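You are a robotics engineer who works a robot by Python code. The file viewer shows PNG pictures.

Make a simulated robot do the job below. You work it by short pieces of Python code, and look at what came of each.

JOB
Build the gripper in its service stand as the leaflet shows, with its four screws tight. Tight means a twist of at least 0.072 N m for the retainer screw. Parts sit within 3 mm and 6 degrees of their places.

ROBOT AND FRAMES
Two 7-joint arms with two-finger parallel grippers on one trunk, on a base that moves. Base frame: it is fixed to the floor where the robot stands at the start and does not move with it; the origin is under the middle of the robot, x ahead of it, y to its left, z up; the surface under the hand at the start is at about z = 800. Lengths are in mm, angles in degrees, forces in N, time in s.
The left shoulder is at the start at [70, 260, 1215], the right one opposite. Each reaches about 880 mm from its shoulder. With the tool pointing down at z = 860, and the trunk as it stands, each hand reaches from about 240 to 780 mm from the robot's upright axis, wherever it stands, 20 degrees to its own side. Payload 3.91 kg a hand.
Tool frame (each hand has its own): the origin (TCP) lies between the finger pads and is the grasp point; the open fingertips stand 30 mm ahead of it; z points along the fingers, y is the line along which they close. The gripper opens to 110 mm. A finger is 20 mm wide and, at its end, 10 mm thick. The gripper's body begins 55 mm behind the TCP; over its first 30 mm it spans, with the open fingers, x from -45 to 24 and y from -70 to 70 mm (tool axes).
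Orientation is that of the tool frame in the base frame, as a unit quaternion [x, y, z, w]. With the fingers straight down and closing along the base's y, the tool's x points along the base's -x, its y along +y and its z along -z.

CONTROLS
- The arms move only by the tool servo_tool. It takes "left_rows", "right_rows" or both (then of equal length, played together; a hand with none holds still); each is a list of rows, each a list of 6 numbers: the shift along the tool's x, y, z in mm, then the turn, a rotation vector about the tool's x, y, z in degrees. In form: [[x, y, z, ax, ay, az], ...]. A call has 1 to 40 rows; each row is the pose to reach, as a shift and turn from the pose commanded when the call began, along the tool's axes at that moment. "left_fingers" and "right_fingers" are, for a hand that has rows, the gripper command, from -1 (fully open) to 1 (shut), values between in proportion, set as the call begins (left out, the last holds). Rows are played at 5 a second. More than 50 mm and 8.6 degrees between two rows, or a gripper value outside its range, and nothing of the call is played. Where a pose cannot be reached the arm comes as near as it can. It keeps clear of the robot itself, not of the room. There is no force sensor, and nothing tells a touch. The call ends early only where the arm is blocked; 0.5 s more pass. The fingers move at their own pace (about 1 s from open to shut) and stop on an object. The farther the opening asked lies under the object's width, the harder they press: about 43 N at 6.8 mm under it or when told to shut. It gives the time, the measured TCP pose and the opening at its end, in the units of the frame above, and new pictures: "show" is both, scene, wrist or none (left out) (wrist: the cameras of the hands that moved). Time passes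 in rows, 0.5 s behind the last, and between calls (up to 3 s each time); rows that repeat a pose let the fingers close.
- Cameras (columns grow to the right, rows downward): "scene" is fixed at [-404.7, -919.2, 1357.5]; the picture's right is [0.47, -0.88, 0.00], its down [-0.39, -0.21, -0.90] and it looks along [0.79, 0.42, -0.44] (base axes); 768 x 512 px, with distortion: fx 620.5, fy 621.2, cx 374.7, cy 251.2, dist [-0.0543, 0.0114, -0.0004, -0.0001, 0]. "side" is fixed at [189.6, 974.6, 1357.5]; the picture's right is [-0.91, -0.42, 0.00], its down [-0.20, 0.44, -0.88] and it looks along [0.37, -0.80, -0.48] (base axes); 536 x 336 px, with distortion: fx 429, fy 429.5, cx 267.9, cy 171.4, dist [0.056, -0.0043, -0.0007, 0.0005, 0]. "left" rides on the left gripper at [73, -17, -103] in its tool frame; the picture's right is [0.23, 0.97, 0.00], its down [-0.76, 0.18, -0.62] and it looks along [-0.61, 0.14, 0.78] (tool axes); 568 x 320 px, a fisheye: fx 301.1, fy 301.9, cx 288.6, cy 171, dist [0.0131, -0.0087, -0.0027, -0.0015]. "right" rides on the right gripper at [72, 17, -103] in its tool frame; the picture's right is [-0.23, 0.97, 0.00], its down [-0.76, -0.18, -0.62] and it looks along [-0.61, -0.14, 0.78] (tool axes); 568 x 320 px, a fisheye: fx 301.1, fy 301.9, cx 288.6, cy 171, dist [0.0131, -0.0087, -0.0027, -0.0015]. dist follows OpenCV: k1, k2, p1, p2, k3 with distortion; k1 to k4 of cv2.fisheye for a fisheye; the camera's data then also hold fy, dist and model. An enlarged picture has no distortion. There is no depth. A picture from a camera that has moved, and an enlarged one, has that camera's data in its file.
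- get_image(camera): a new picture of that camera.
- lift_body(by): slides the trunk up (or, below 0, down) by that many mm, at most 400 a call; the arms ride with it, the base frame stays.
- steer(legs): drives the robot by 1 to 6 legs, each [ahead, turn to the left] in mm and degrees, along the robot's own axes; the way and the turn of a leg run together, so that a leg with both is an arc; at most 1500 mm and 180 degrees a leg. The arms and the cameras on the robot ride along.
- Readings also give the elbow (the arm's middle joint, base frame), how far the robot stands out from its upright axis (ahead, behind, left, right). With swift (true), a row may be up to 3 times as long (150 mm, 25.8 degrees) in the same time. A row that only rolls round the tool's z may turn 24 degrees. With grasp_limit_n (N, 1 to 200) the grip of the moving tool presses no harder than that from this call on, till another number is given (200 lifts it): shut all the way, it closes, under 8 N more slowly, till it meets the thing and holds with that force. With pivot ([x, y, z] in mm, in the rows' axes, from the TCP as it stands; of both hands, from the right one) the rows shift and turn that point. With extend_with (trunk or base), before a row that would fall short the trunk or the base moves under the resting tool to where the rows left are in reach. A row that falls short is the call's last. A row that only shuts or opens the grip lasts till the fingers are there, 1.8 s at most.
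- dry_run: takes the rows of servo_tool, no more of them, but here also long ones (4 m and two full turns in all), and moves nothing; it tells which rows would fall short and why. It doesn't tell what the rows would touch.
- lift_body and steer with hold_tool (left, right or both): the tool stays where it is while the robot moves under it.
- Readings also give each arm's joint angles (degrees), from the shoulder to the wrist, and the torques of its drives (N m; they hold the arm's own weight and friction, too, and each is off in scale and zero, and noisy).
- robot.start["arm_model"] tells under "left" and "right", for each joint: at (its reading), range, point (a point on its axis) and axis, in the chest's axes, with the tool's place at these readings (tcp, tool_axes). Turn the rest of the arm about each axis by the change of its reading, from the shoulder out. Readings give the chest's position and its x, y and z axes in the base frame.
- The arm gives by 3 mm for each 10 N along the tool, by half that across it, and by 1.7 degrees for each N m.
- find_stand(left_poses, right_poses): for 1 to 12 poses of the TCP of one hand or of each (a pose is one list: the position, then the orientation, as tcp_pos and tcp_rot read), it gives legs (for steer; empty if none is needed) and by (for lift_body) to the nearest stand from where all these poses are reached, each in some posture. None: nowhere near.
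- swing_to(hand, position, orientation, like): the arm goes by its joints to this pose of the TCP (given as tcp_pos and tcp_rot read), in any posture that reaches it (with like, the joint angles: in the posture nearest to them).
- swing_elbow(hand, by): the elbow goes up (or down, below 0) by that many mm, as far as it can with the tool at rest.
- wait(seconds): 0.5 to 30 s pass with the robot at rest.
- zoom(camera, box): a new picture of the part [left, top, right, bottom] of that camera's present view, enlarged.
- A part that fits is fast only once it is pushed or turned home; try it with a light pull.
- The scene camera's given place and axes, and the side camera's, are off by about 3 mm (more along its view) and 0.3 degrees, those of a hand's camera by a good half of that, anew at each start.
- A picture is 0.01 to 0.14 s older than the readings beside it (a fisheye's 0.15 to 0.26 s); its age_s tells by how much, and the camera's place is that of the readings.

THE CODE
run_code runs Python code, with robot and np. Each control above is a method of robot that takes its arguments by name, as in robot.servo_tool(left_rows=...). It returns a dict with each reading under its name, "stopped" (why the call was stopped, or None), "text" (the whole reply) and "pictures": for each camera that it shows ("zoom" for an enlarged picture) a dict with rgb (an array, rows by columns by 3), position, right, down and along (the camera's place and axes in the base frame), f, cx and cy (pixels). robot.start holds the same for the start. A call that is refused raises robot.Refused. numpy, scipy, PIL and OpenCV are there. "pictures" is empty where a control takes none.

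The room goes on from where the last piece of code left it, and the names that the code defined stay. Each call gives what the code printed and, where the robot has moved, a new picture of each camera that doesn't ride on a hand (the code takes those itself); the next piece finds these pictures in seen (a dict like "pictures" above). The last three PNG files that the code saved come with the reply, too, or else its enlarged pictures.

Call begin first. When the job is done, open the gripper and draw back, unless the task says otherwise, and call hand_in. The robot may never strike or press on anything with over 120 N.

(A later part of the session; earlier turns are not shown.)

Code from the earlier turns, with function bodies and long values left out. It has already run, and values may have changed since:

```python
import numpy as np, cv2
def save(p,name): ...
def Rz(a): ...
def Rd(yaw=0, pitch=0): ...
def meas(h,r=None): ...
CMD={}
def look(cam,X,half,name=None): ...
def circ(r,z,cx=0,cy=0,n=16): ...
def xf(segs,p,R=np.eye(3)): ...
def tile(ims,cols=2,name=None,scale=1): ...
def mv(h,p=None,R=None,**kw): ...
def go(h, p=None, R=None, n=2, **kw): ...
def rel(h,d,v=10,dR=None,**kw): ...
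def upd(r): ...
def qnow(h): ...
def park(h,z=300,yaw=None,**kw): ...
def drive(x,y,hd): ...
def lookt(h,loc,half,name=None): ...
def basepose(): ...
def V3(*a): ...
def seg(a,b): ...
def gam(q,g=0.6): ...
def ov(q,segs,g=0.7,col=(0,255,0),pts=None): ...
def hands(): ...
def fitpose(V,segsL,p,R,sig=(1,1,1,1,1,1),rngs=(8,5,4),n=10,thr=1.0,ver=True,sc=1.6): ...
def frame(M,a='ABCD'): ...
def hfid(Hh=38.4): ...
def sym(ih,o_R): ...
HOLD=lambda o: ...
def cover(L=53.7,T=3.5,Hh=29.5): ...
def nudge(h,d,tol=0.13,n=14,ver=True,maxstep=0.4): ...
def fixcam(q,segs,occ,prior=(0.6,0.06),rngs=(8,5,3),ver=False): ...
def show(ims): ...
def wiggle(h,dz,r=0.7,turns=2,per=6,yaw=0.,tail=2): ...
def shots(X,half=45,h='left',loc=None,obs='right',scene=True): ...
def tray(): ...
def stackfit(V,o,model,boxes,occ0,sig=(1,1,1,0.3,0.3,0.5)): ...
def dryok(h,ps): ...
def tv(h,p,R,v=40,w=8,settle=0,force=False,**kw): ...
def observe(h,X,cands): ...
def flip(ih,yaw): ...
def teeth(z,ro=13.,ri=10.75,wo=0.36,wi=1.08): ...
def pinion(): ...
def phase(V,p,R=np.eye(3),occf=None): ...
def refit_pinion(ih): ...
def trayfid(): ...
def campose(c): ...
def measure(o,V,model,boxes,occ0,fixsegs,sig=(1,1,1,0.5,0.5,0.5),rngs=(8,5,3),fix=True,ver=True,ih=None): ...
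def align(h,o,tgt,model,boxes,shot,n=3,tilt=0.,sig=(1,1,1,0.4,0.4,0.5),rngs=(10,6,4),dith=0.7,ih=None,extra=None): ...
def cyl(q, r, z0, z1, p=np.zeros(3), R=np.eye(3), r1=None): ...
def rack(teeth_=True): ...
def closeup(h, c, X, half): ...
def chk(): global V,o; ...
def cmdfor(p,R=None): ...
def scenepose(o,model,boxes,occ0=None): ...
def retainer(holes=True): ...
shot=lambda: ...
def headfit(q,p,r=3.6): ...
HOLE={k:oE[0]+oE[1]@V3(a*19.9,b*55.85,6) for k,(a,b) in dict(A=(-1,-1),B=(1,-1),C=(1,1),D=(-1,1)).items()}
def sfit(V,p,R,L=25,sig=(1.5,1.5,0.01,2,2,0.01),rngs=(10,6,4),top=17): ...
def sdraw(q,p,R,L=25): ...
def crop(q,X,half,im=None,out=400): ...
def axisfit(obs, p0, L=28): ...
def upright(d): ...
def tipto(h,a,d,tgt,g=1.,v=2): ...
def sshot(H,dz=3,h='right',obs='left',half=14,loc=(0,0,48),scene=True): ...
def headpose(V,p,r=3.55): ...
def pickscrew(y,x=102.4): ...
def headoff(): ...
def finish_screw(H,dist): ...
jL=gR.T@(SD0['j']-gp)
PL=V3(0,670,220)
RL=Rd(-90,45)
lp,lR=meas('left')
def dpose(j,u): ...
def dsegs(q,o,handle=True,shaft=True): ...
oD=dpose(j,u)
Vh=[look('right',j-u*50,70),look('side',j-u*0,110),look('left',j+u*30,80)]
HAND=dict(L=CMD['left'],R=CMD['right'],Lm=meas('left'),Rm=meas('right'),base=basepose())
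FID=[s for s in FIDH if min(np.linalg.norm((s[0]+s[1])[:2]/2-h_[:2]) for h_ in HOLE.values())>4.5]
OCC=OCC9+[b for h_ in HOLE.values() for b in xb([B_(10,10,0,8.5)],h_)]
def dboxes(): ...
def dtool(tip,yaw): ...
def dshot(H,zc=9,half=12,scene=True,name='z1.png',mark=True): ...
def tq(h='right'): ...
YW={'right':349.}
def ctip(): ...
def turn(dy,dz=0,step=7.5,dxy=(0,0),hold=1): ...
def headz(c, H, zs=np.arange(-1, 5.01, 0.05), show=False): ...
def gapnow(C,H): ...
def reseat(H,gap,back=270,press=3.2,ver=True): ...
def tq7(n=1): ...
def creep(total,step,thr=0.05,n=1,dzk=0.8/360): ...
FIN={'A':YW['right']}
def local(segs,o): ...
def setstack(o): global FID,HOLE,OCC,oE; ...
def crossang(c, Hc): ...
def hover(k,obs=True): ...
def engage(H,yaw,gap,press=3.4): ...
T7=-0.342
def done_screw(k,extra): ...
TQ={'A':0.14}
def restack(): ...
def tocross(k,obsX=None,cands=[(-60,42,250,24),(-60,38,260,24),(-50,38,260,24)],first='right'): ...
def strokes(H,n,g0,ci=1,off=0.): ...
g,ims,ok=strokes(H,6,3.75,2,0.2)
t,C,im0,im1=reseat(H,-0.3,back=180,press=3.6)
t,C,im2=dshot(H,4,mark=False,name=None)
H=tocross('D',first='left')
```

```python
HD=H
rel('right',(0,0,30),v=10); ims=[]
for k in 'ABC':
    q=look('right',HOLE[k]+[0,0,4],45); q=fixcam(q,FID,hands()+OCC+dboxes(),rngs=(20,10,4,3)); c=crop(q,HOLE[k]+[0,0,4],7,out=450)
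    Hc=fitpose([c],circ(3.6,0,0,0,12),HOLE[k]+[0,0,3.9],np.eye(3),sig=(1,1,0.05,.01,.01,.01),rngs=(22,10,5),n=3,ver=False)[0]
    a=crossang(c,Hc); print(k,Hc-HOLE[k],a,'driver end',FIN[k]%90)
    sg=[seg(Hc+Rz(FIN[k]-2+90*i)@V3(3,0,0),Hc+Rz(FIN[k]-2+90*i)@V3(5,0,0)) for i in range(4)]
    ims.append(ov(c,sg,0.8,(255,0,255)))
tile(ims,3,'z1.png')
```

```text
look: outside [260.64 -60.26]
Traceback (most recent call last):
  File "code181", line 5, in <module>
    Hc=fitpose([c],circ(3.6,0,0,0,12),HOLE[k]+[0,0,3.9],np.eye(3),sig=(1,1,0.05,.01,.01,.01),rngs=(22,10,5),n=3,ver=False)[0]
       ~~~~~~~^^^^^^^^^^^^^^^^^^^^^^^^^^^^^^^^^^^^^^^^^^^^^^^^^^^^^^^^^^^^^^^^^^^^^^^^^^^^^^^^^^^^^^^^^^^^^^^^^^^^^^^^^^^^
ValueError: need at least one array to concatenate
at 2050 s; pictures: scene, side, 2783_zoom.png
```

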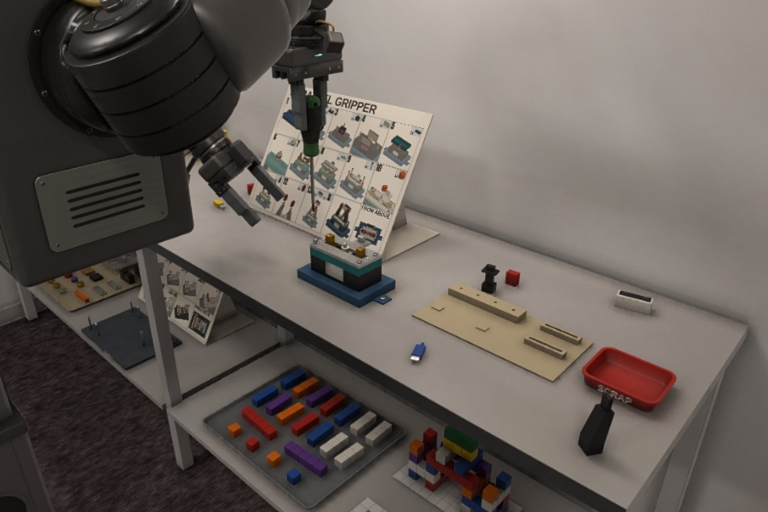

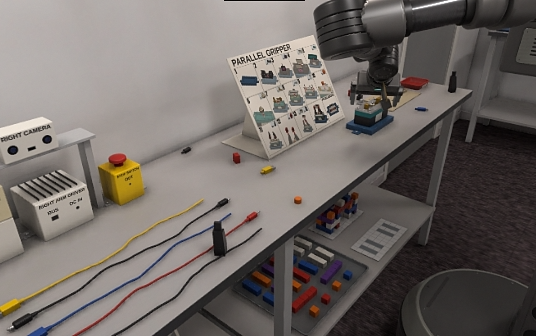

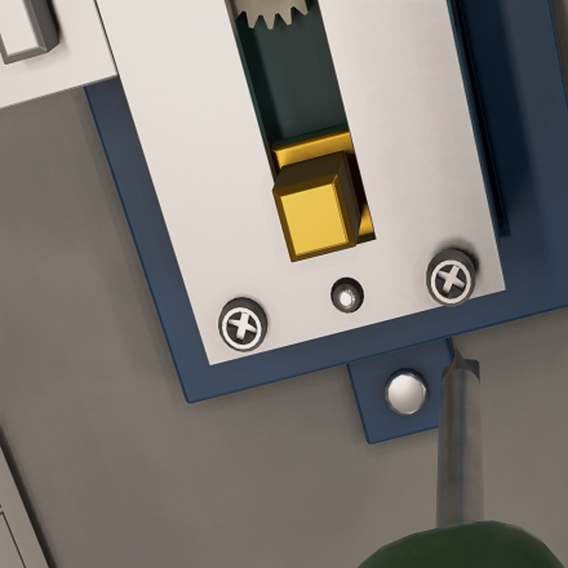

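```python
H=HD+V3(0,0,0.1); rel('right',(0,0,-30),v=10); t,C=engage(H,322.5,3.75); print(gapnow(C,H),tq7(4),qnow('right'))
if t[2]-H[2]<5.9:
    g,ims,ok=strokes(H,6,3.75,1,0.0); tile(ims,2,'z2.png',0.5); print(g,ok)
```

```text
tip-H [ 0.45 -0.49 13.73] tip-cmd [ 0.45 -0.49 -0.02] yaw -37.4
tip-H [ 0.77  0.75 10.49] tip-cmd [ 1.08  0.41 -0.82] yaw -37.4
tip-H [ 0.93 -1.36 10.78] tip-cmd [ 1.79 -1.18 -0.36] yaw -37.4
tip-H [-0.02  0.1   5.37] tip-cmd [ 1.95 -1.34  4.03] yaw -37.4
(3.8, 3.95) -0.007999999999999952 [ 118.   -12.8 -121.3   87.6  -53.2   28.2 -131.3]
tip-H [0.25 0.16 4.  ] tip-cmd [ 2.23 -1.28  3.25] yaw 52.3
  gap 3.20 expected 3.15 tq [0.01, -0.01, 0.02]
tip-H [-2.23  1.15 12.78] tip-cmd [-0.26 -0.3   3.04] yaw -37.9
tip-H [-0.73 -0.69 10.93] tip-cmd [-0.32 -1.33  1.18] yaw -37.8
tip-H [ 0.22 -0.2   4.5 ] tip-cmd [ 0.26 -1.19  4.93] yaw -37.9
tip-H [0.48 0.29 3.34] tip-cmd [ 0.53 -0.69  4.37] yaw 52.4
  gap 2.60 expected 2.55 tq [0.02, 0.04, 0.0]
tip-H [0.9  0.23 7.9 ] tip-cmd [ 0.95 -0.76 -0.07] yaw -37.7
tip-H [0.95 0.2  7.98] tip-cmd [ 1.63 -0.63  0.01] yaw -37.7
tip-H [ 0.15 -0.02  4.58] tip-cmd [ 1.3  -0.74  4.44] yaw -37.8
tip-H [0.38 0.32 2.99] tip-cmd [ 1.53 -0.41  3.45] yaw 52.3
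  gap 2.00 expected 1.95 tq [0.01, 0.02, 0.02]
tip-H [-0.47 -0.19  8.86] tip-cmd [ 0.68 -0.92  0.32] yaw -37.7
tip-H [-0.93  0.54  6.19] tip-cmd [-0.02 -0.29  6.95] yaw -37.8
tip-H [0.22 0.3  2.29] tip-cmd [ 1.14 -0.53  3.66] yaw 52.6
  gap 1.40 expected 1.35 tq [0.02, 0.02, -0.04]
tip-H [-1.44  1.12  9.75] tip-cmd [-0.52  0.3   2.11] yaw -37.9
tip-H [ 0.67 -1.01  7.46] tip-cmd [ 0.57 -1.05 -0.18] yaw -37.8
tip-H [0.22 0.03 2.85] tip-cmd [ 0.46 -0.51  3.73] yaw -37.9
tip-H [0.24 0.34 1.63] tip-cmd [ 0.49 -0.2   3.1 ] yaw 52.4
  gap 0.85 expected 0.75 tq [0.02, 0.01, 0.01]
tip-H [ 0.13 -0.35  8.32] tip-cmd [ 0.37 -0.89  0.79] yaw -37.6
tip-H [0.22 0.02 2.35] tip-cmd [ 0.52 -0.7   4.79] yaw -37.6
tip-H [0.21 0.32 1.28] tip-cmd [ 0.51 -0.4   4.33] yaw 52.4
  gap 0.25 expected 0.15 tq [0.02, -0.02, 0.01]
tip-H [-0.06  0.45  8.06] tip-cmd [ 0.25 -0.27  2.1 ] yaw -37.7
tip-H [0.3  1.07 1.7 ] tip-cmd [0.57 0.58 6.05] yaw -37.7
0.1499999999999997 True
at 2208 s; pictures: scene, side, z1.png, z2.png
```

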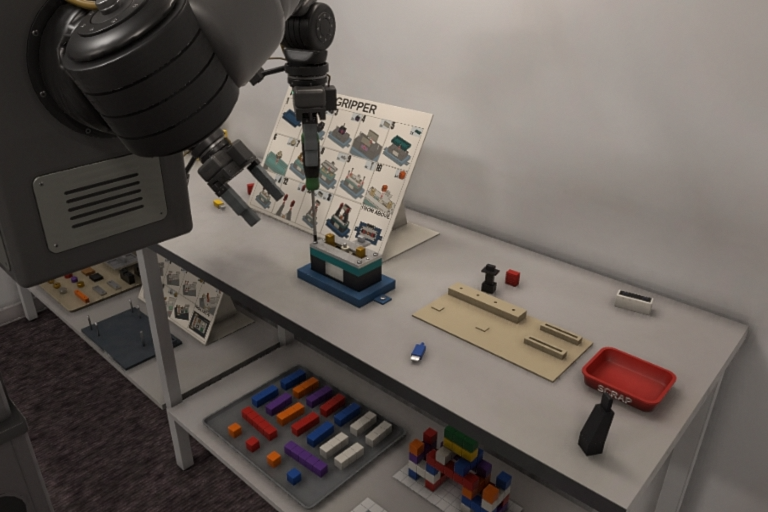

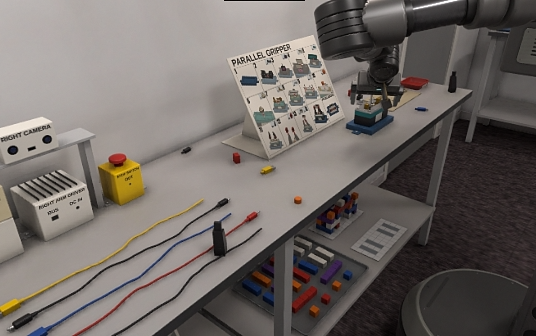

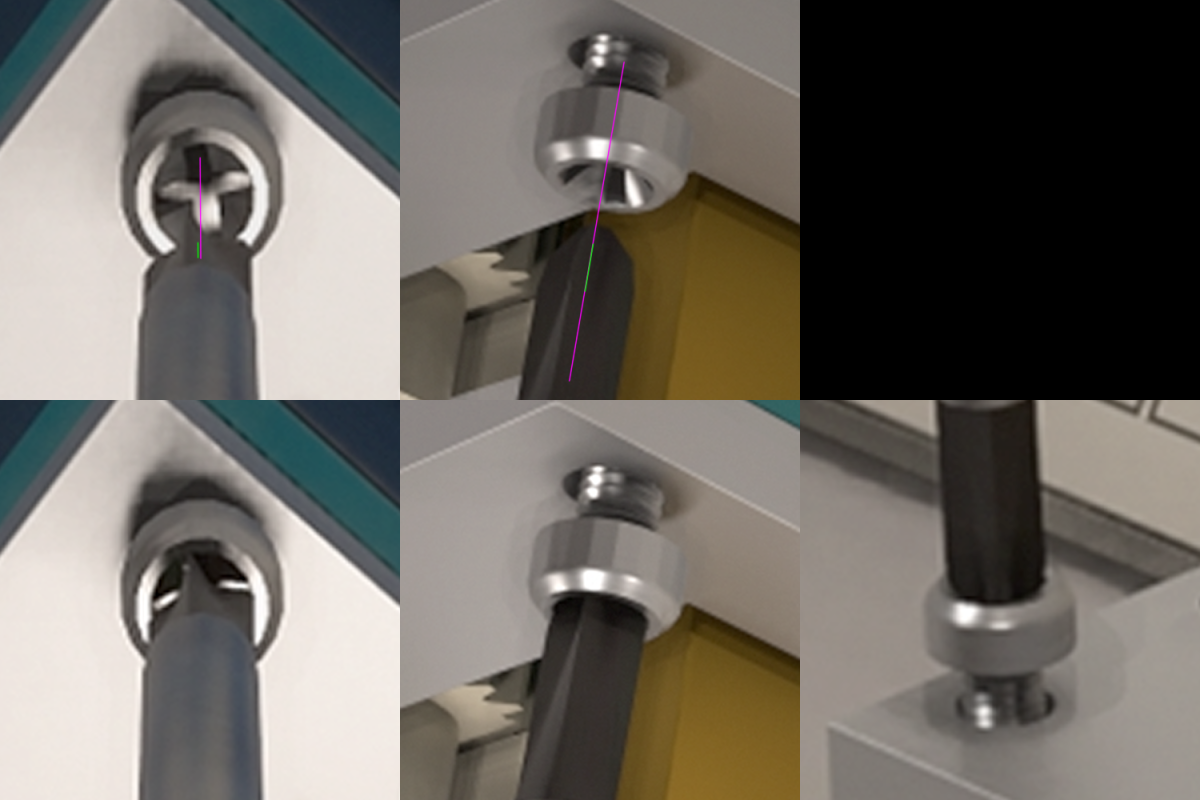

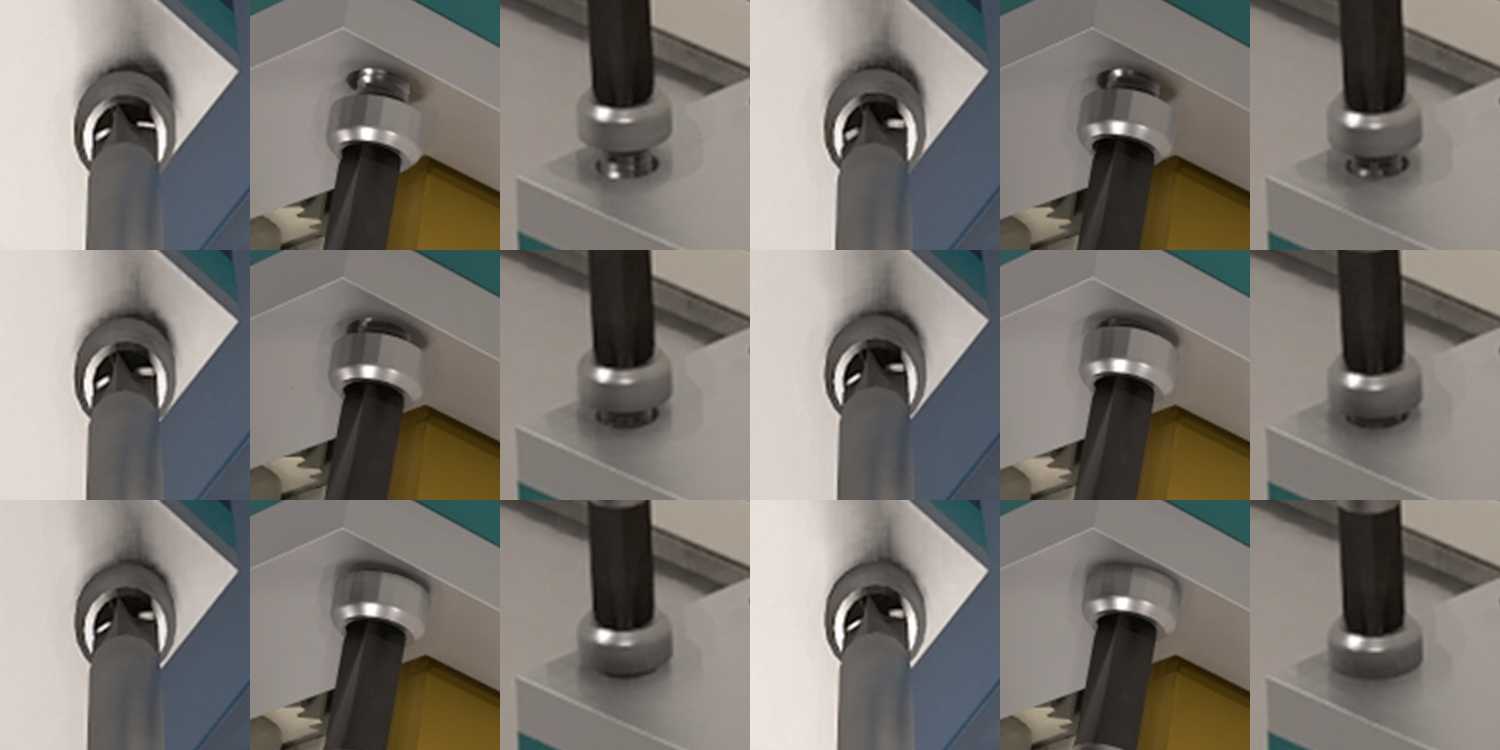

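```python
rel('right',(0,0,1.5),v=1)
turn(-90,-0.2); print(tq7(3)); dn,a=creep(180,15,thr=0.09,n=4); t,C,im2=dshot(H,4,mark=False); print(YW,tq7(8),qnow('right'))
```

```text
-0.007999999999999896
creep [(15, 0.01), (30, -0.008), (45, -0.001), (60, 0.002), (75, -0.008), (90, 0.015), (105, 0.022), (120, 0.039), (135, 0.067), (150, 0.067), (165, 0.092)]
tip-H [0.05 0.24 0.82] tip-cmd [ 0.32 -0.25  4.24] yaw 67.5
{'right': 67.5} 0.07200000000000001 [ 108.7   -9.1 -107.9   84.3  -70.8   20.1  115.7]
at 2247 s; pictures: scene, side, z1.png
```

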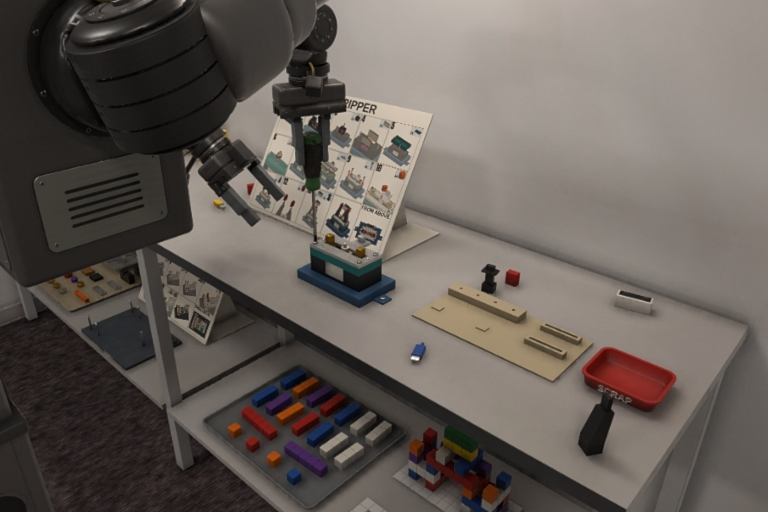

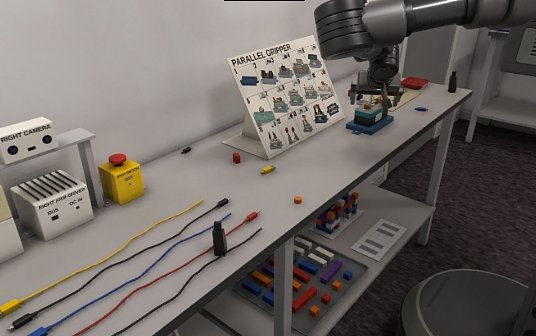

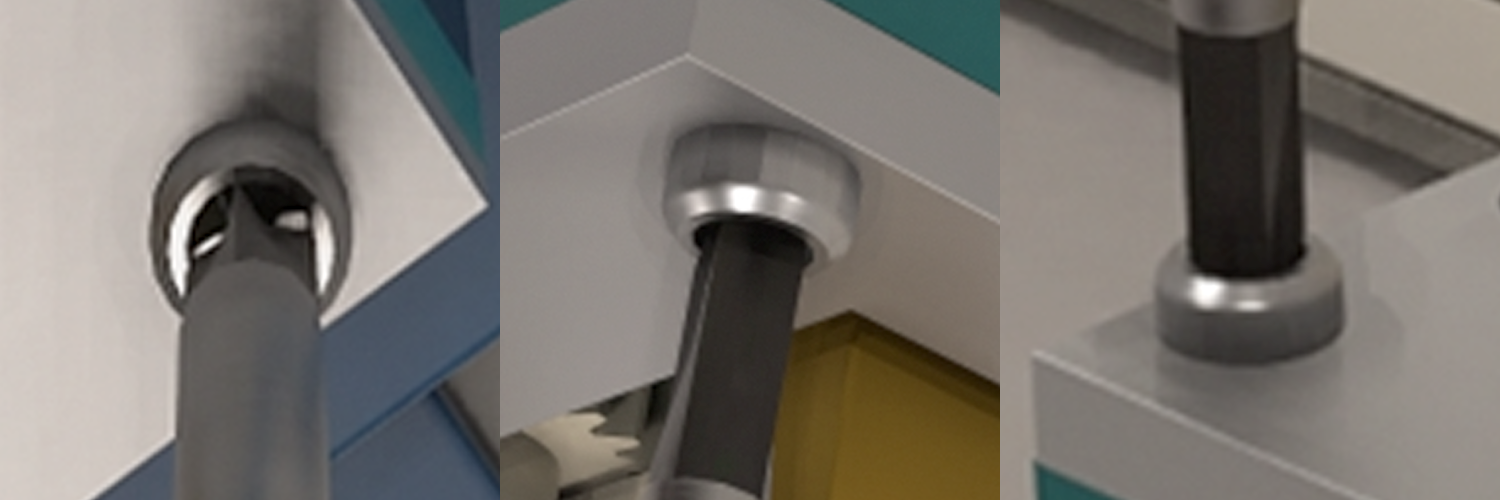

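```python
t,C,im0,im1=reseat(H,-0.3,back=90,press=3.0)
ims=[]
for i in range(10):
    turn(-7,0); v=[tq()[6]-T7]
    for k in range(7): upd(robot.wait(seconds=0.5)); v.append(tq()[6]-T7)
    q=lookt('right',(-1.7,0.25,180),8); ims.append(cv2.resize(gam(q,0.7),(300,300)))
    print(YW['right'],'%.3f'%np.mean(v),np.round(v,2),'dz %.1f'%(meas('right')[0]-CMD['right'][0])[2])
    if np.mean(v)>0.125: break
tile(ims,5,'z1.png')
```

```text
tip-H [-0.71 -1.14  5.29] tip-cmd [-0.44 -1.63 -0.29] yaw 157.5
tip-H [ 0.35 -0.32  5.97] tip-cmd [ 0.13 -1.61  0.39] yaw 157.5
tip-H [ 0.01 -0.06  1.45] tip-cmd [-0.04 -1.51  4.14] yaw 157.6
150.5 0.102 [0.13 0.11 0.11 0.1  0.09 0.09 0.09 0.08] dz 5.1
143.5 0.112 [0.13 0.1  0.11 0.12 0.12 0.11 0.1  0.09] dz 5.1
136.5 0.126 [0.15 0.13 0.14 0.13 0.13 0.1  0.11 0.1 ] dz 5.1
at 2270 s; pictures: scene, side, z1.png
```

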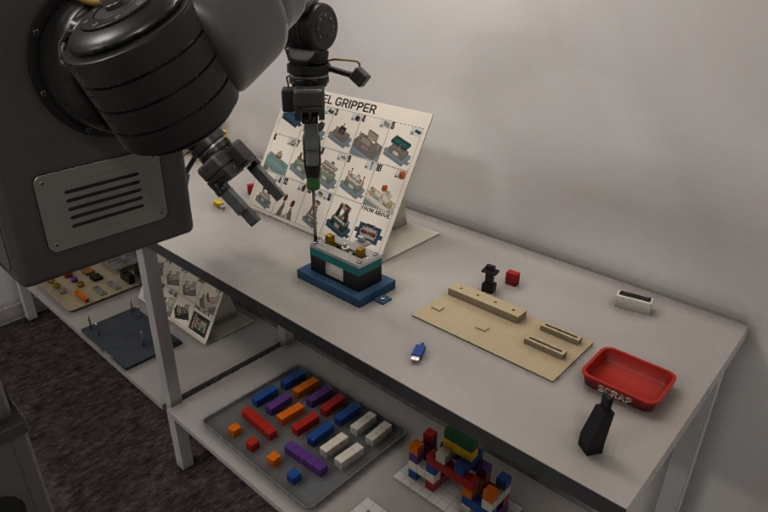

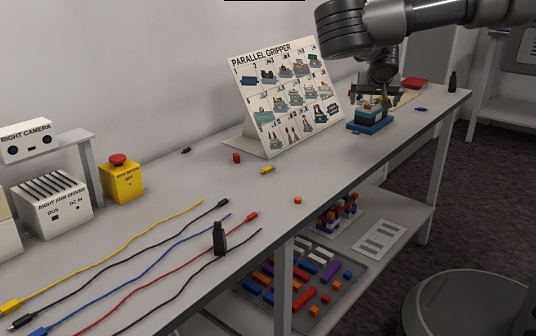

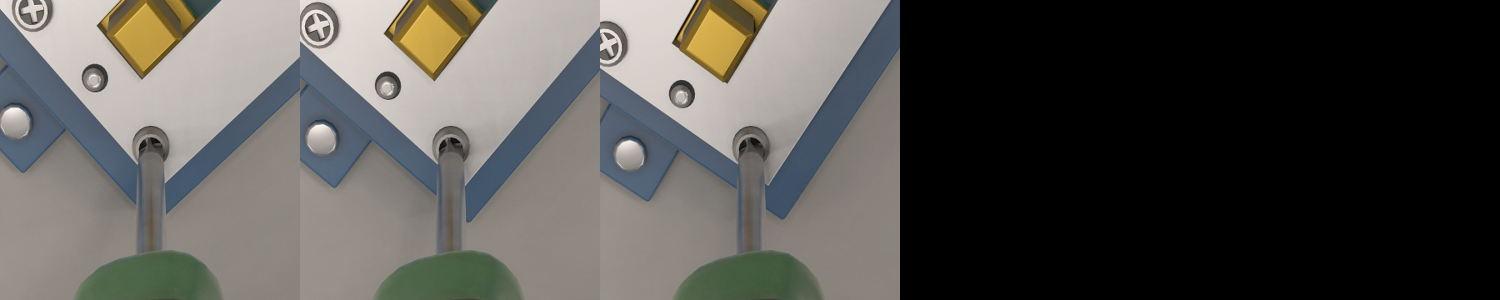

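```python
TQ['D']=done_screw('D',10); print(TQ,FIN)
mv('right',CMD['right'][0]+[0,0,35],v=10); turn(90-YW['right'],0,step=8)
observe('left',V3(0,0,70),[(-50,38,300,22)])
tv('right',*dtool(V3(0,45,150),90)); V=restack()
ims=[]
for k in 'ABCD':
    q=look('right',HOLE[k]+[0,0,4],45); q=fixcam(q,FID,hands()+OCC+dboxes(),rngs=(20,10,4,3)); c=crop(q,HOLE[k]+[0,0,4],7,out=375)
    Hc=HOLE[k]+[0,0,3.9]
    sg=[seg(Hc+Rz(FIN[k]-2+90*i)@V3(3,0,0),Hc+Rz(FIN[k]-2+90*i)@V3(6,0,0)) for i in range(4)]
    ims.append(ov(c,sg,0.8,(255,0,255)))
tile(ims,4,'z1.png'); tile([gam(V[1],0.8),gam(V[2],0.8)],2,'z2.png')
```

```text
D final 0.13 free -0.009249999999999925
{'A': 0.14, 'C': 0.15849999999999997, 'B': 0.16899999999999998, 'D': 0.13924999999999993} {'A': 29.0, 'C': 52.0, 'B': 183.0, 'D': 126.5}
observer (-50, 38, 300, 22) [-89.77 106.98 183.16]
look: outside [280.39  -6.3 ]
fit d [ 0.19  0.09 -0.12 -0.   -0.   -0.26] n 555 med 0.55 inl 0.79
stack [ 0.23 -0.45 62.48] [ 0.01 -0.01 -0.47]
look: outside [286.   -54.98]
fixcam right [-0.21  0.71 -2.99  0.    0.02  0.08] 0.48 41
look: outside [251.07 -46.69]
fixcam right [-0.29  0.64 -2.57 -0.    0.02  0.07] 0.64 41
at 2286 s; pictures: scene, side, z1.png, z2.png
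```

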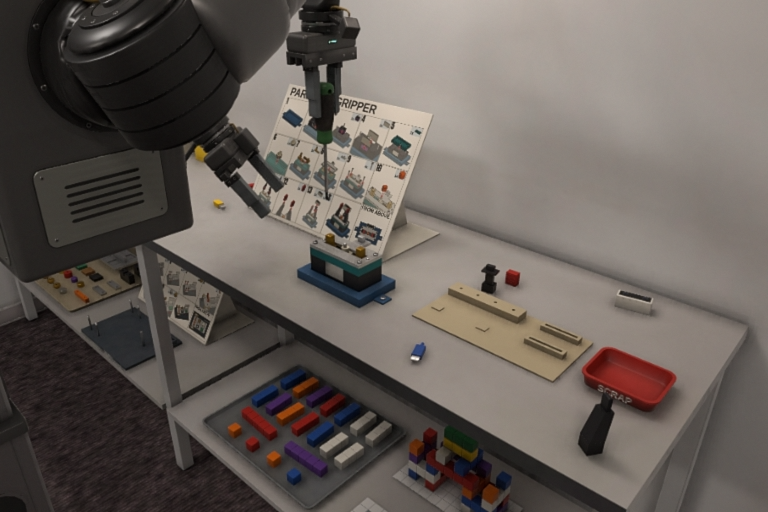

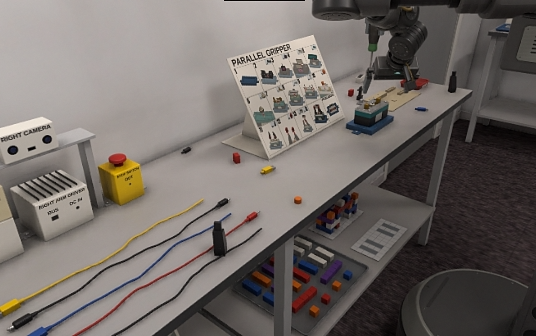

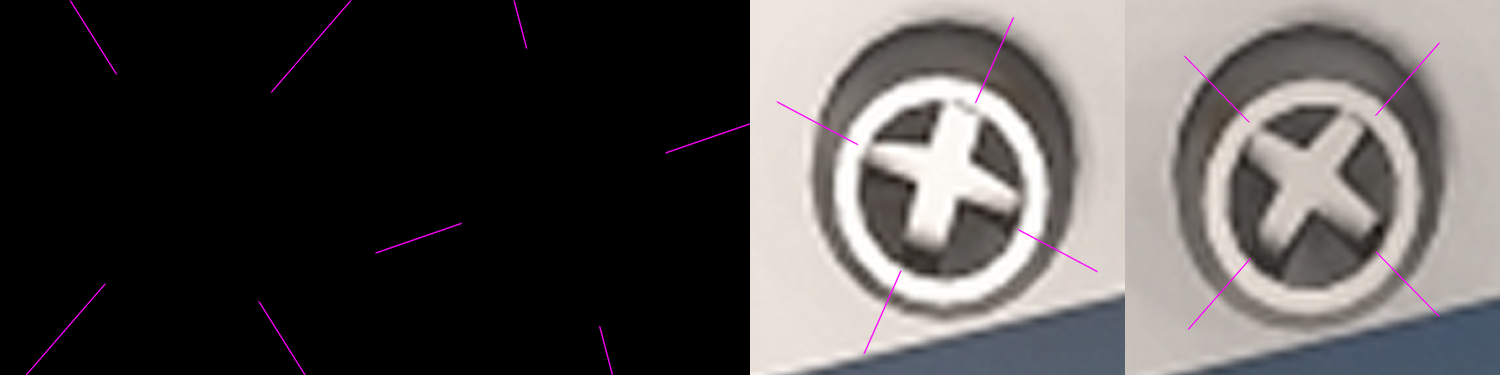

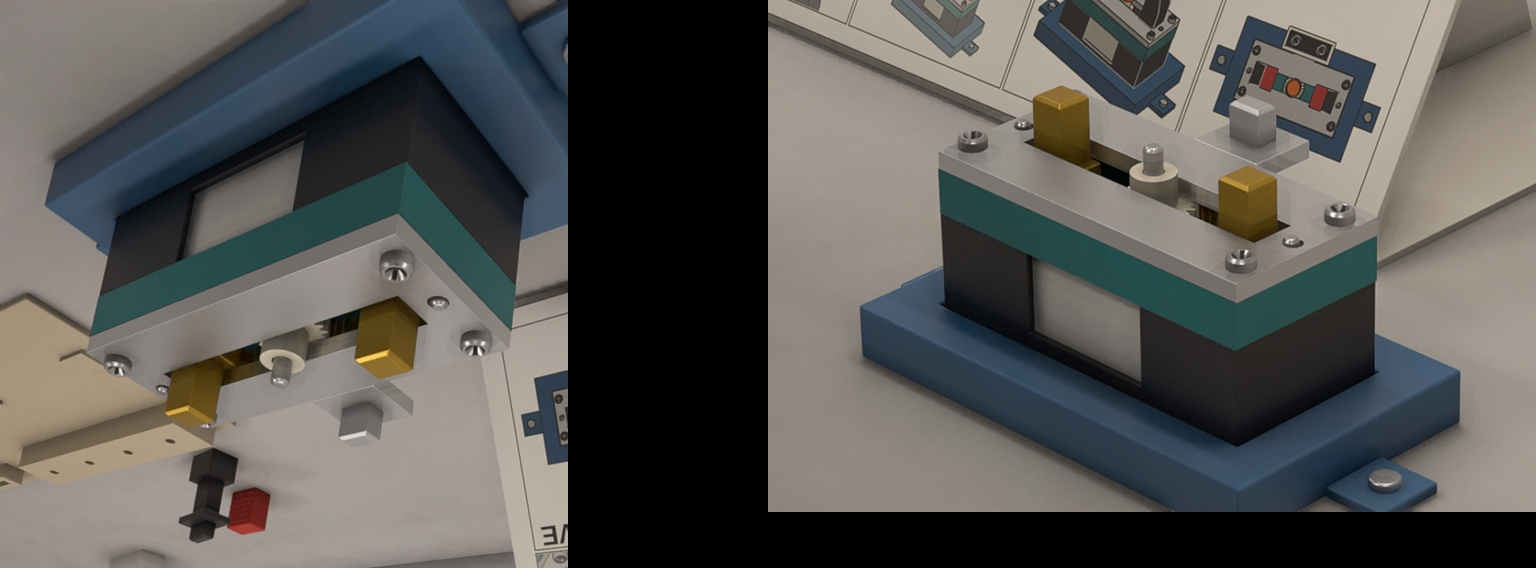

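```python
def recheck(k):
    H=hover(k); tv('right',*dtool(H+[0,0,55],90)); YW['right']=90.; go('right',*dtool(H+[0,0,28],90),n=1,v=8)
    t,C,im=dshot(H,4,half=9,name=None); Hc=fitpose([C[0]],circ(3.6,0,0,0,12),H+[0,0,3.9],np.eye(3),sig=(1,1,0.05,.01,.01,.01),rngs=(20,10,5),n=3,ver=False)[0]
    a,s=crossang(C[0],Hc); print(k,'head',Hc-H,'cross %.1f (%.0f)'%(a,s),'driver ended',FIN[k]%90)
    yw=FIN[k]%90+6; d=(a-yw+45)%90-45
    if abs(d)<12: yw+=d
    yw=yw+90 if yw<70 else yw
    H=V3(Hc[0],Hc[1],H[2]); t,C=engage(H,yw,-0.3,press=3.2); log=[]
    for i in range(4):
        turn(-4,0); log.append(round(tq7(3),3))
        if log[-1]>0.11: break
    t,C,im2=dshot(H,4,half=9,mark=False,name=None); FIN[k]=YW['right']; turn(1.5,0); mv('right',CMD['right'][0]+[0,0,22],v=4,free=False)
    print(k,'torque per 4 deg',log); return tile([im,im2],1)
observe('left',HOLE['A']+[0,0,10],[(-60,40,300,22)])
im=recheck('A'); save(im,'z1.png')
```

```text
observer (-60, 40, 300, 22) [-91.89  68.15 186.68]
tip-H [-0.48  1.52 26.98] tip-cmd [-0.48  1.52 -1.02] yaw 90.1
A head [-0.19  0.05  3.9 ] cross 36.8 (51) driver ended 29.0
tip-H [-0.51  0.93  8.18] tip-cmd [-0.51  0.93 -1.52] yaw 126.8
tip-H [0.38 0.29 6.87] tip-cmd [ 0.03  0.94 -1.44] yaw 126.8
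tip-H [-0.45  0.5   1.46] tip-cmd [-0.61  1.3   2.52] yaw 126.8
tip-H [-0.41  0.53  1.94] tip-cmd [-0.58  1.33  3.  ] yaw 119.1
A torque per 4 deg [0.032, 0.132]
at 2305 s; pictures: scene, side, z1.png
```

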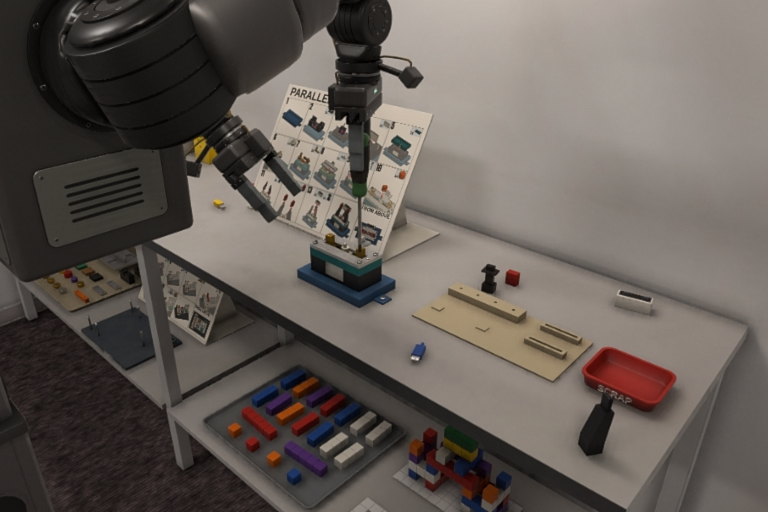

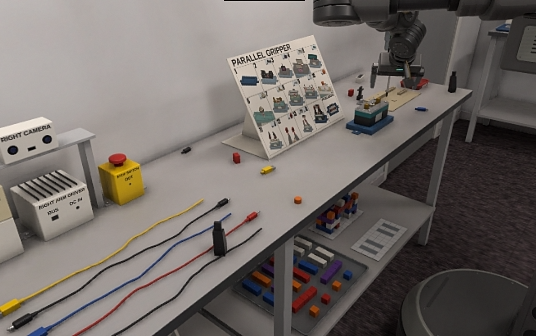

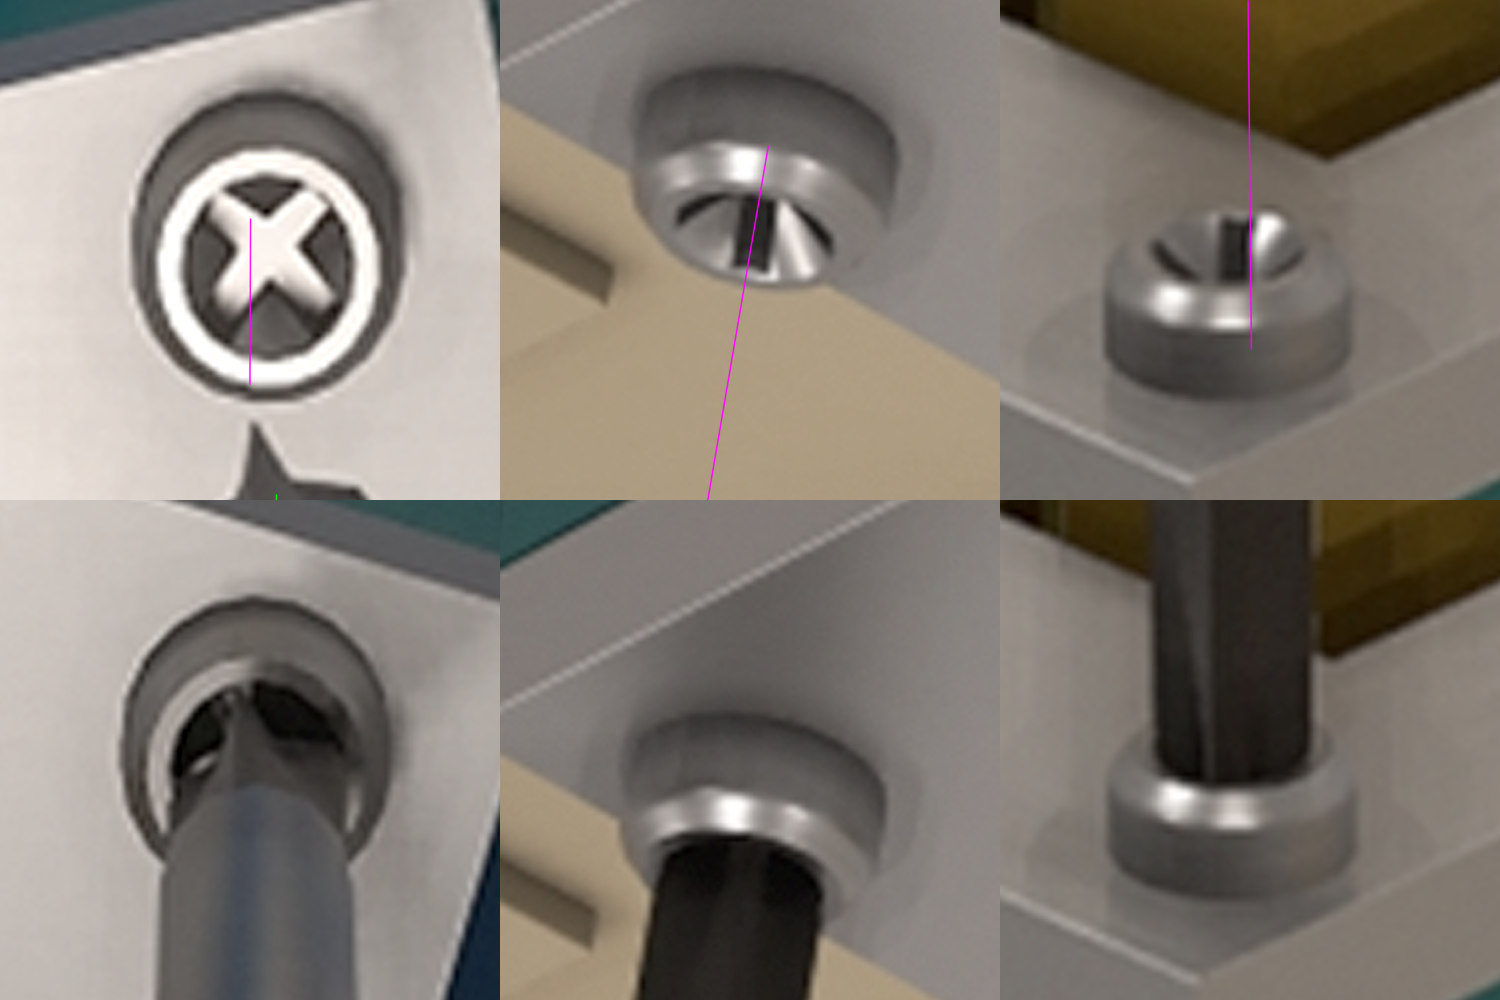

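```python
imB=recheck('B'); hover('C'); observe('left',HOLE['C']+[0,0,10],[(-60,40,300,22)]); imC=recheck('C')
hover('D'); observe('left',HOLE['D']+[0,0,10],[(-60,40,300,22)]); imD=recheck('D'); tile([imB,imC,imD],1,'z1.png',0.45)
```

```text
tip-H [-0.26  1.9  25.89] tip-cmd [-0.26  1.9  -2.11] yaw 89.8
B head [ 0.01 -0.02  3.9 ] cross 10.0 (52) driver ended 3.0
tip-H [-0.4   1.97  8.29] tip-cmd [-0.4   1.97 -1.41] yaw 99.9
tip-H [-0.47 -0.14  7.46] tip-cmd [-0.75  1.24 -0.78] yaw 99.9
tip-H [-0.36  0.7   0.46] tip-cmd [-0.88  2.01  2.19] yaw 99.9
tip-H [-0.5   0.57  1.39] tip-cmd [-1.02  1.88  3.12] yaw 92.2
B torque per 4 deg [0.032, 0.192]
observer (-60, 40, 300, 22) [-51.18 179.53 186.71]
tip-H [ 0.15  0.3  25.59] tip-cmd [ 0.15  0.3  -2.41] yaw 89.6
C head [ 0.06 -0.17  3.9 ] cross 60.0 (51) driver ended 52.0
tip-H [-0.61  0.52  8.4 ] tip-cmd [-0.61  0.52 -1.3 ] yaw 150.1
tip-H [-1.23  0.28  6.49] tip-cmd [-1.66  0.65 -1.67] yaw 150.0
tip-H [-0.08 -0.64  6.26] tip-cmd [-1.37 -0.08 -1.7 ] yaw 150.1
tip-H [-0.23  0.22  1.69] tip-cmd [-1.56  0.46  2.5 ] yaw 150.2
tip-H [-0.27  0.32  1.88] tip-cmd [-1.6   0.57  2.69] yaw 142.1
C torque per 4 deg [0.025, 0.142]
observer (-60, 40, 300, 22) [-90.98 179.85 186.7 ]
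tip-H [-0.22  1.25 27.58] tip-cmd [-0.22  1.25 -0.42] yaw 90.0
D head [-0.12  0.2   3.9 ] cross 44.8 (78) driver ended 36.5
tip-H [-0.91  0.15  8.65] tip-cmd [-0.91  0.15 -1.05] yaw 134.6
tip-H [-0.65  0.42  7.03] tip-cmd [-1.29  0.52 -0.96] yaw 134.7
tip-H [-0.05 -0.23  1.61] tip-cmd [-1.01  0.08  3.15] yaw 134.6
tip-H [-0.11  0.01  1.12] tip-cmd [-1.07  0.33  2.66] yaw 126.9
D torque per 4 deg [0.015, 0.162]
at 2368 s; pictures: scene, side, z1.png
```

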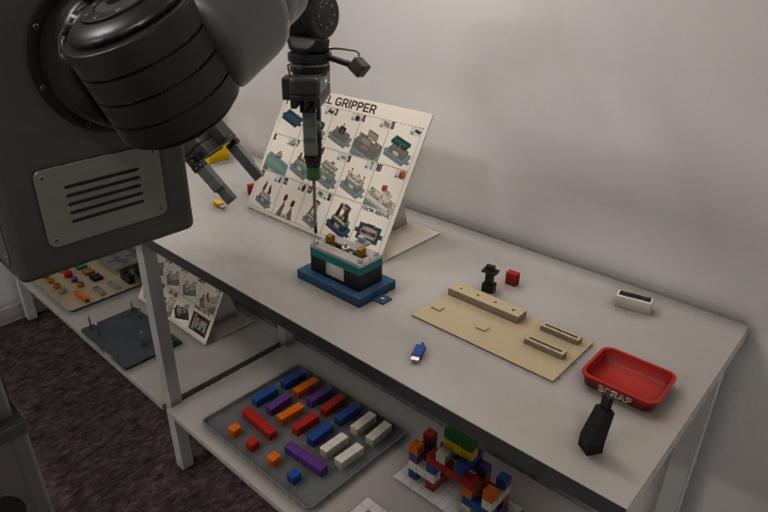

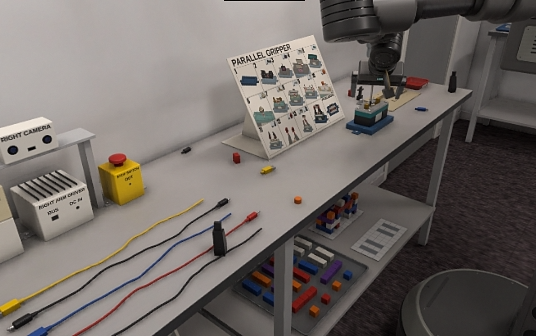

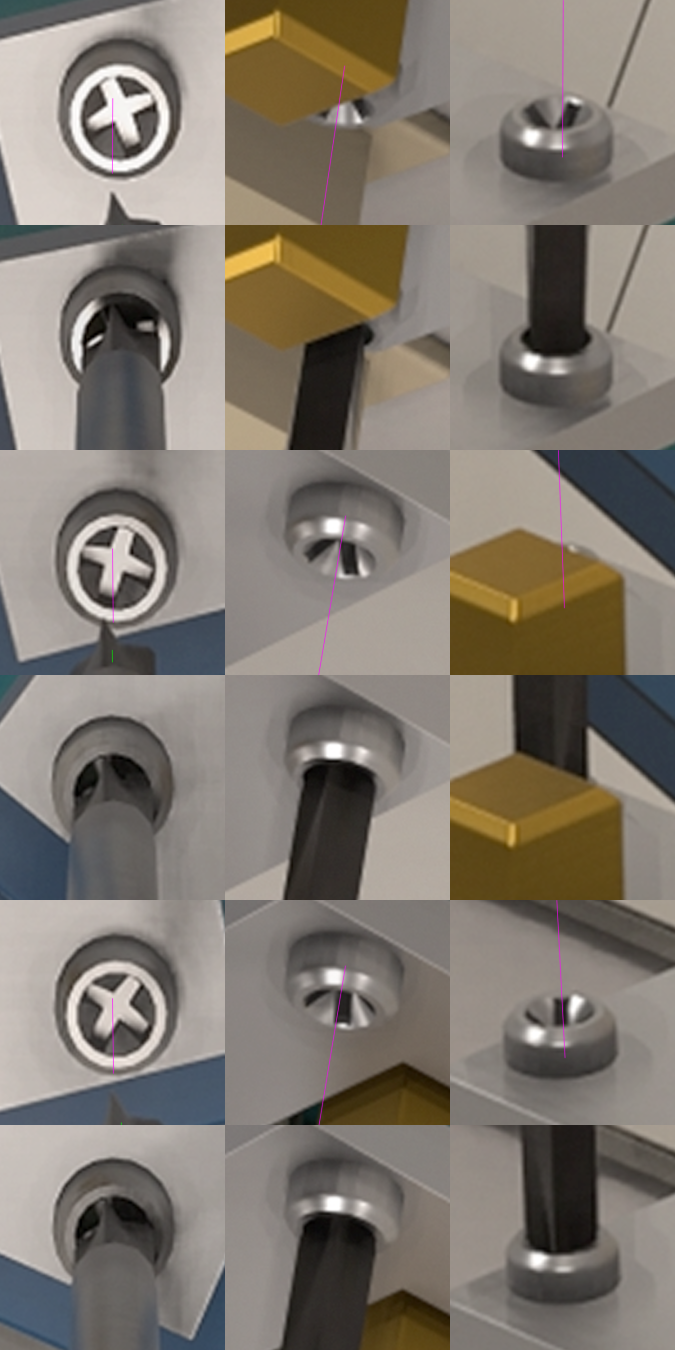

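```python
mv('right',CMD['right'][0]+[0,0,60],v=15); b=basepose(); tv('right',V3(b[0]+430,b[1]-250,360),Rd(90))
# leaflet plane: bottom edge X=108,z=0 ; top X=245,z=265
def LP(y,s): return V3(108+137*s,y,265*s)
LF=[]
for y,s in ((330,0.17),(130,0.17)):
    observe('left',LP(y,s),[(-10,38,270,24),(-15,35,280,24),(-25,35,280,24)])
    for dy in (60,-45):
        q=look('left',LP(y+dy,s),62); LF.append(q)
tile([gam(q,0.8)[::-1,::-1] for q in LF[:2]],2,'z1.png'); tile([gam(q,0.8)[::-1,::-1] for q in LF[2:]],2,'z2.png')
q=look('left',LP(55,0.45),55); save(gam(q,0.8)[::-1,::-1].copy(),'z3.png')
```

```text
observer (-10, 38, 270, 24) [ 14.84 350.53 134.97]
observer (-10, 38, 270, 24) [ 14.84 150.53 134.97]
at 2377 s; pictures: scene, side, z1.png, z2.png, z3.png
```

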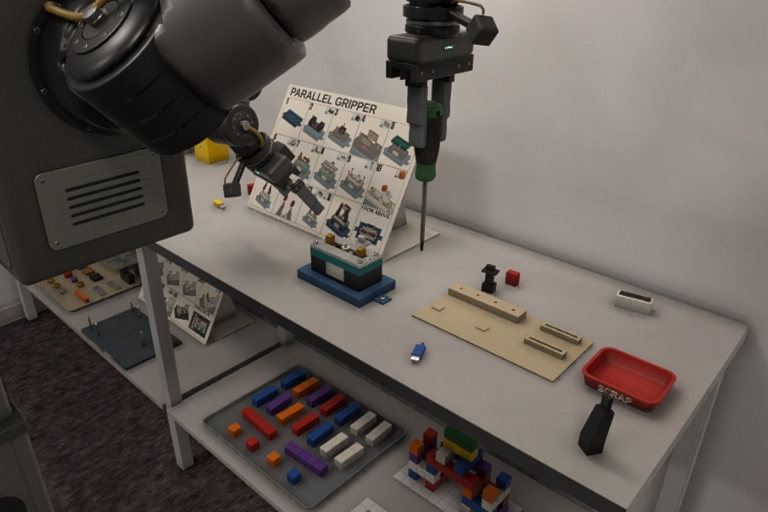

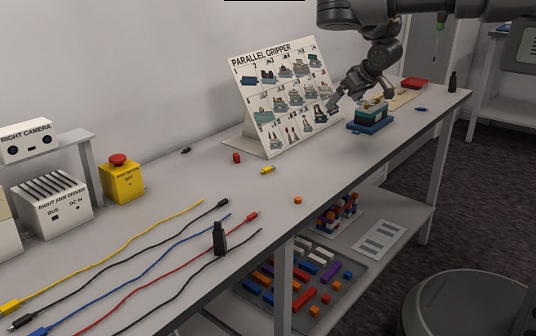

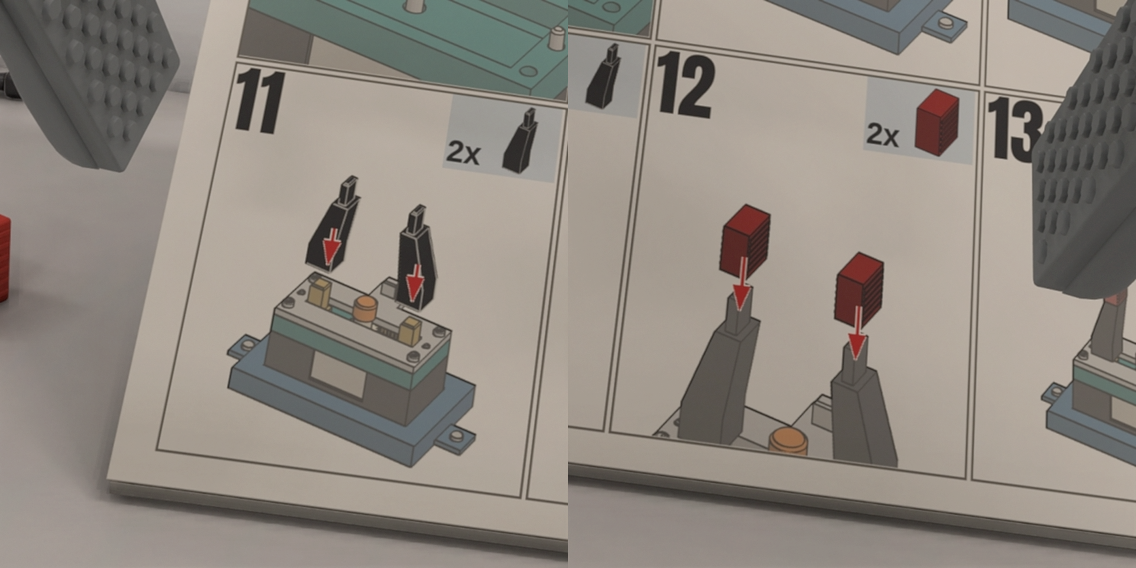

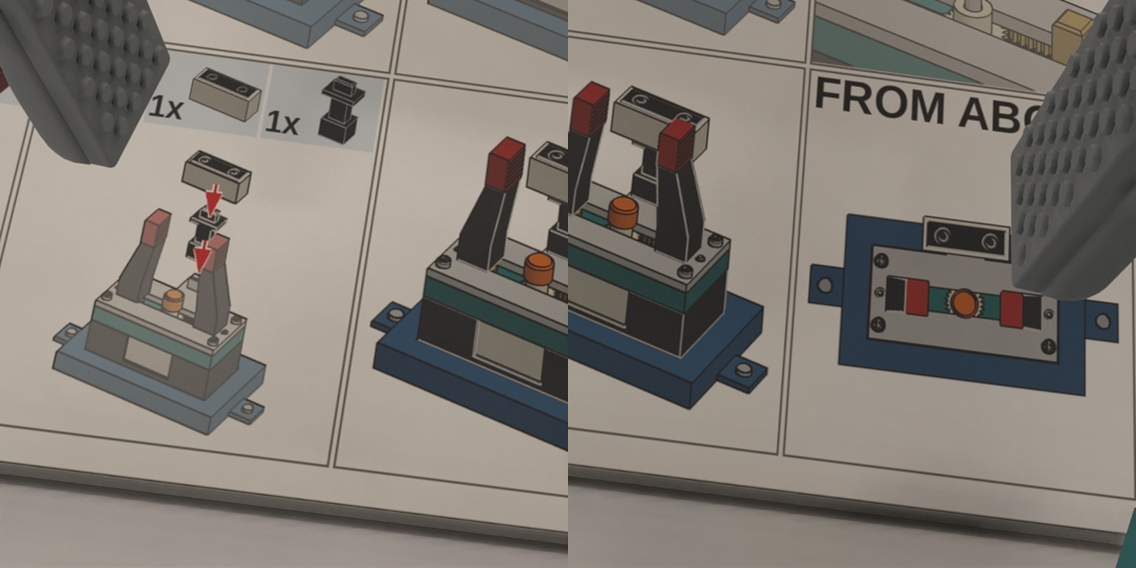

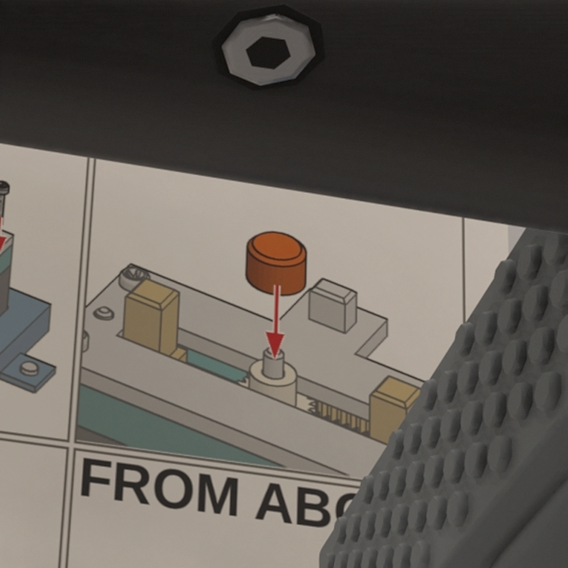

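```python
rel('left',(-70,0,70),v=20); park('left',z=280)
drive(-504,630,0)
tv('right',HAND['R'][0],HAND['R'][1],settle=2)
tv('left',PL-RL[:,2]*70+V3(0,30,0),RL,width=50); go('left',PL-RL[:,2]*55,RL,n=2,v=10)
rp,rR=meas('right'); oD=dpose(rp+rR@V3(-1,0.1,80),rR@V3(-0.007,0.001,1))
Vh=[look('left',oD[0]+oD[1][:,2]*0,70),look('scene',oD[0],130),look('side',oD[0]+oD[1][:,2]*30,110)]
show([ov(q,xf(dsegs(q,oD)+[seg((0,0,-102),(0,0,102.4))],*oD),0.8) for q in Vh])
lp,lR=meas('left'); print('junction in left tool',lR.T@(oD[0]-lp),'was',jL, lR.T@oD[1][:,2])
```

```text
TEXT: ['left hand out of reach, approached as far as the arm can: row 2 (row 2: joint 5, 7 at its end (1 is at the shoulder); short by 19.0 mm and 0.0 degrees)']
Traceback (most recent call last):
  File "code189", line 1, in <module>
    rel('left',(-70,0,70),v=20); park('left',z=280)
                                 ~~~~^^^^^^^^^^^^^^
RuntimeError: path bad: m7 -20 margin -11 err 0.0 q [107.  50. -95. 136. -88.  13.  86.]
at 2378 s; pictures: scene, side
```

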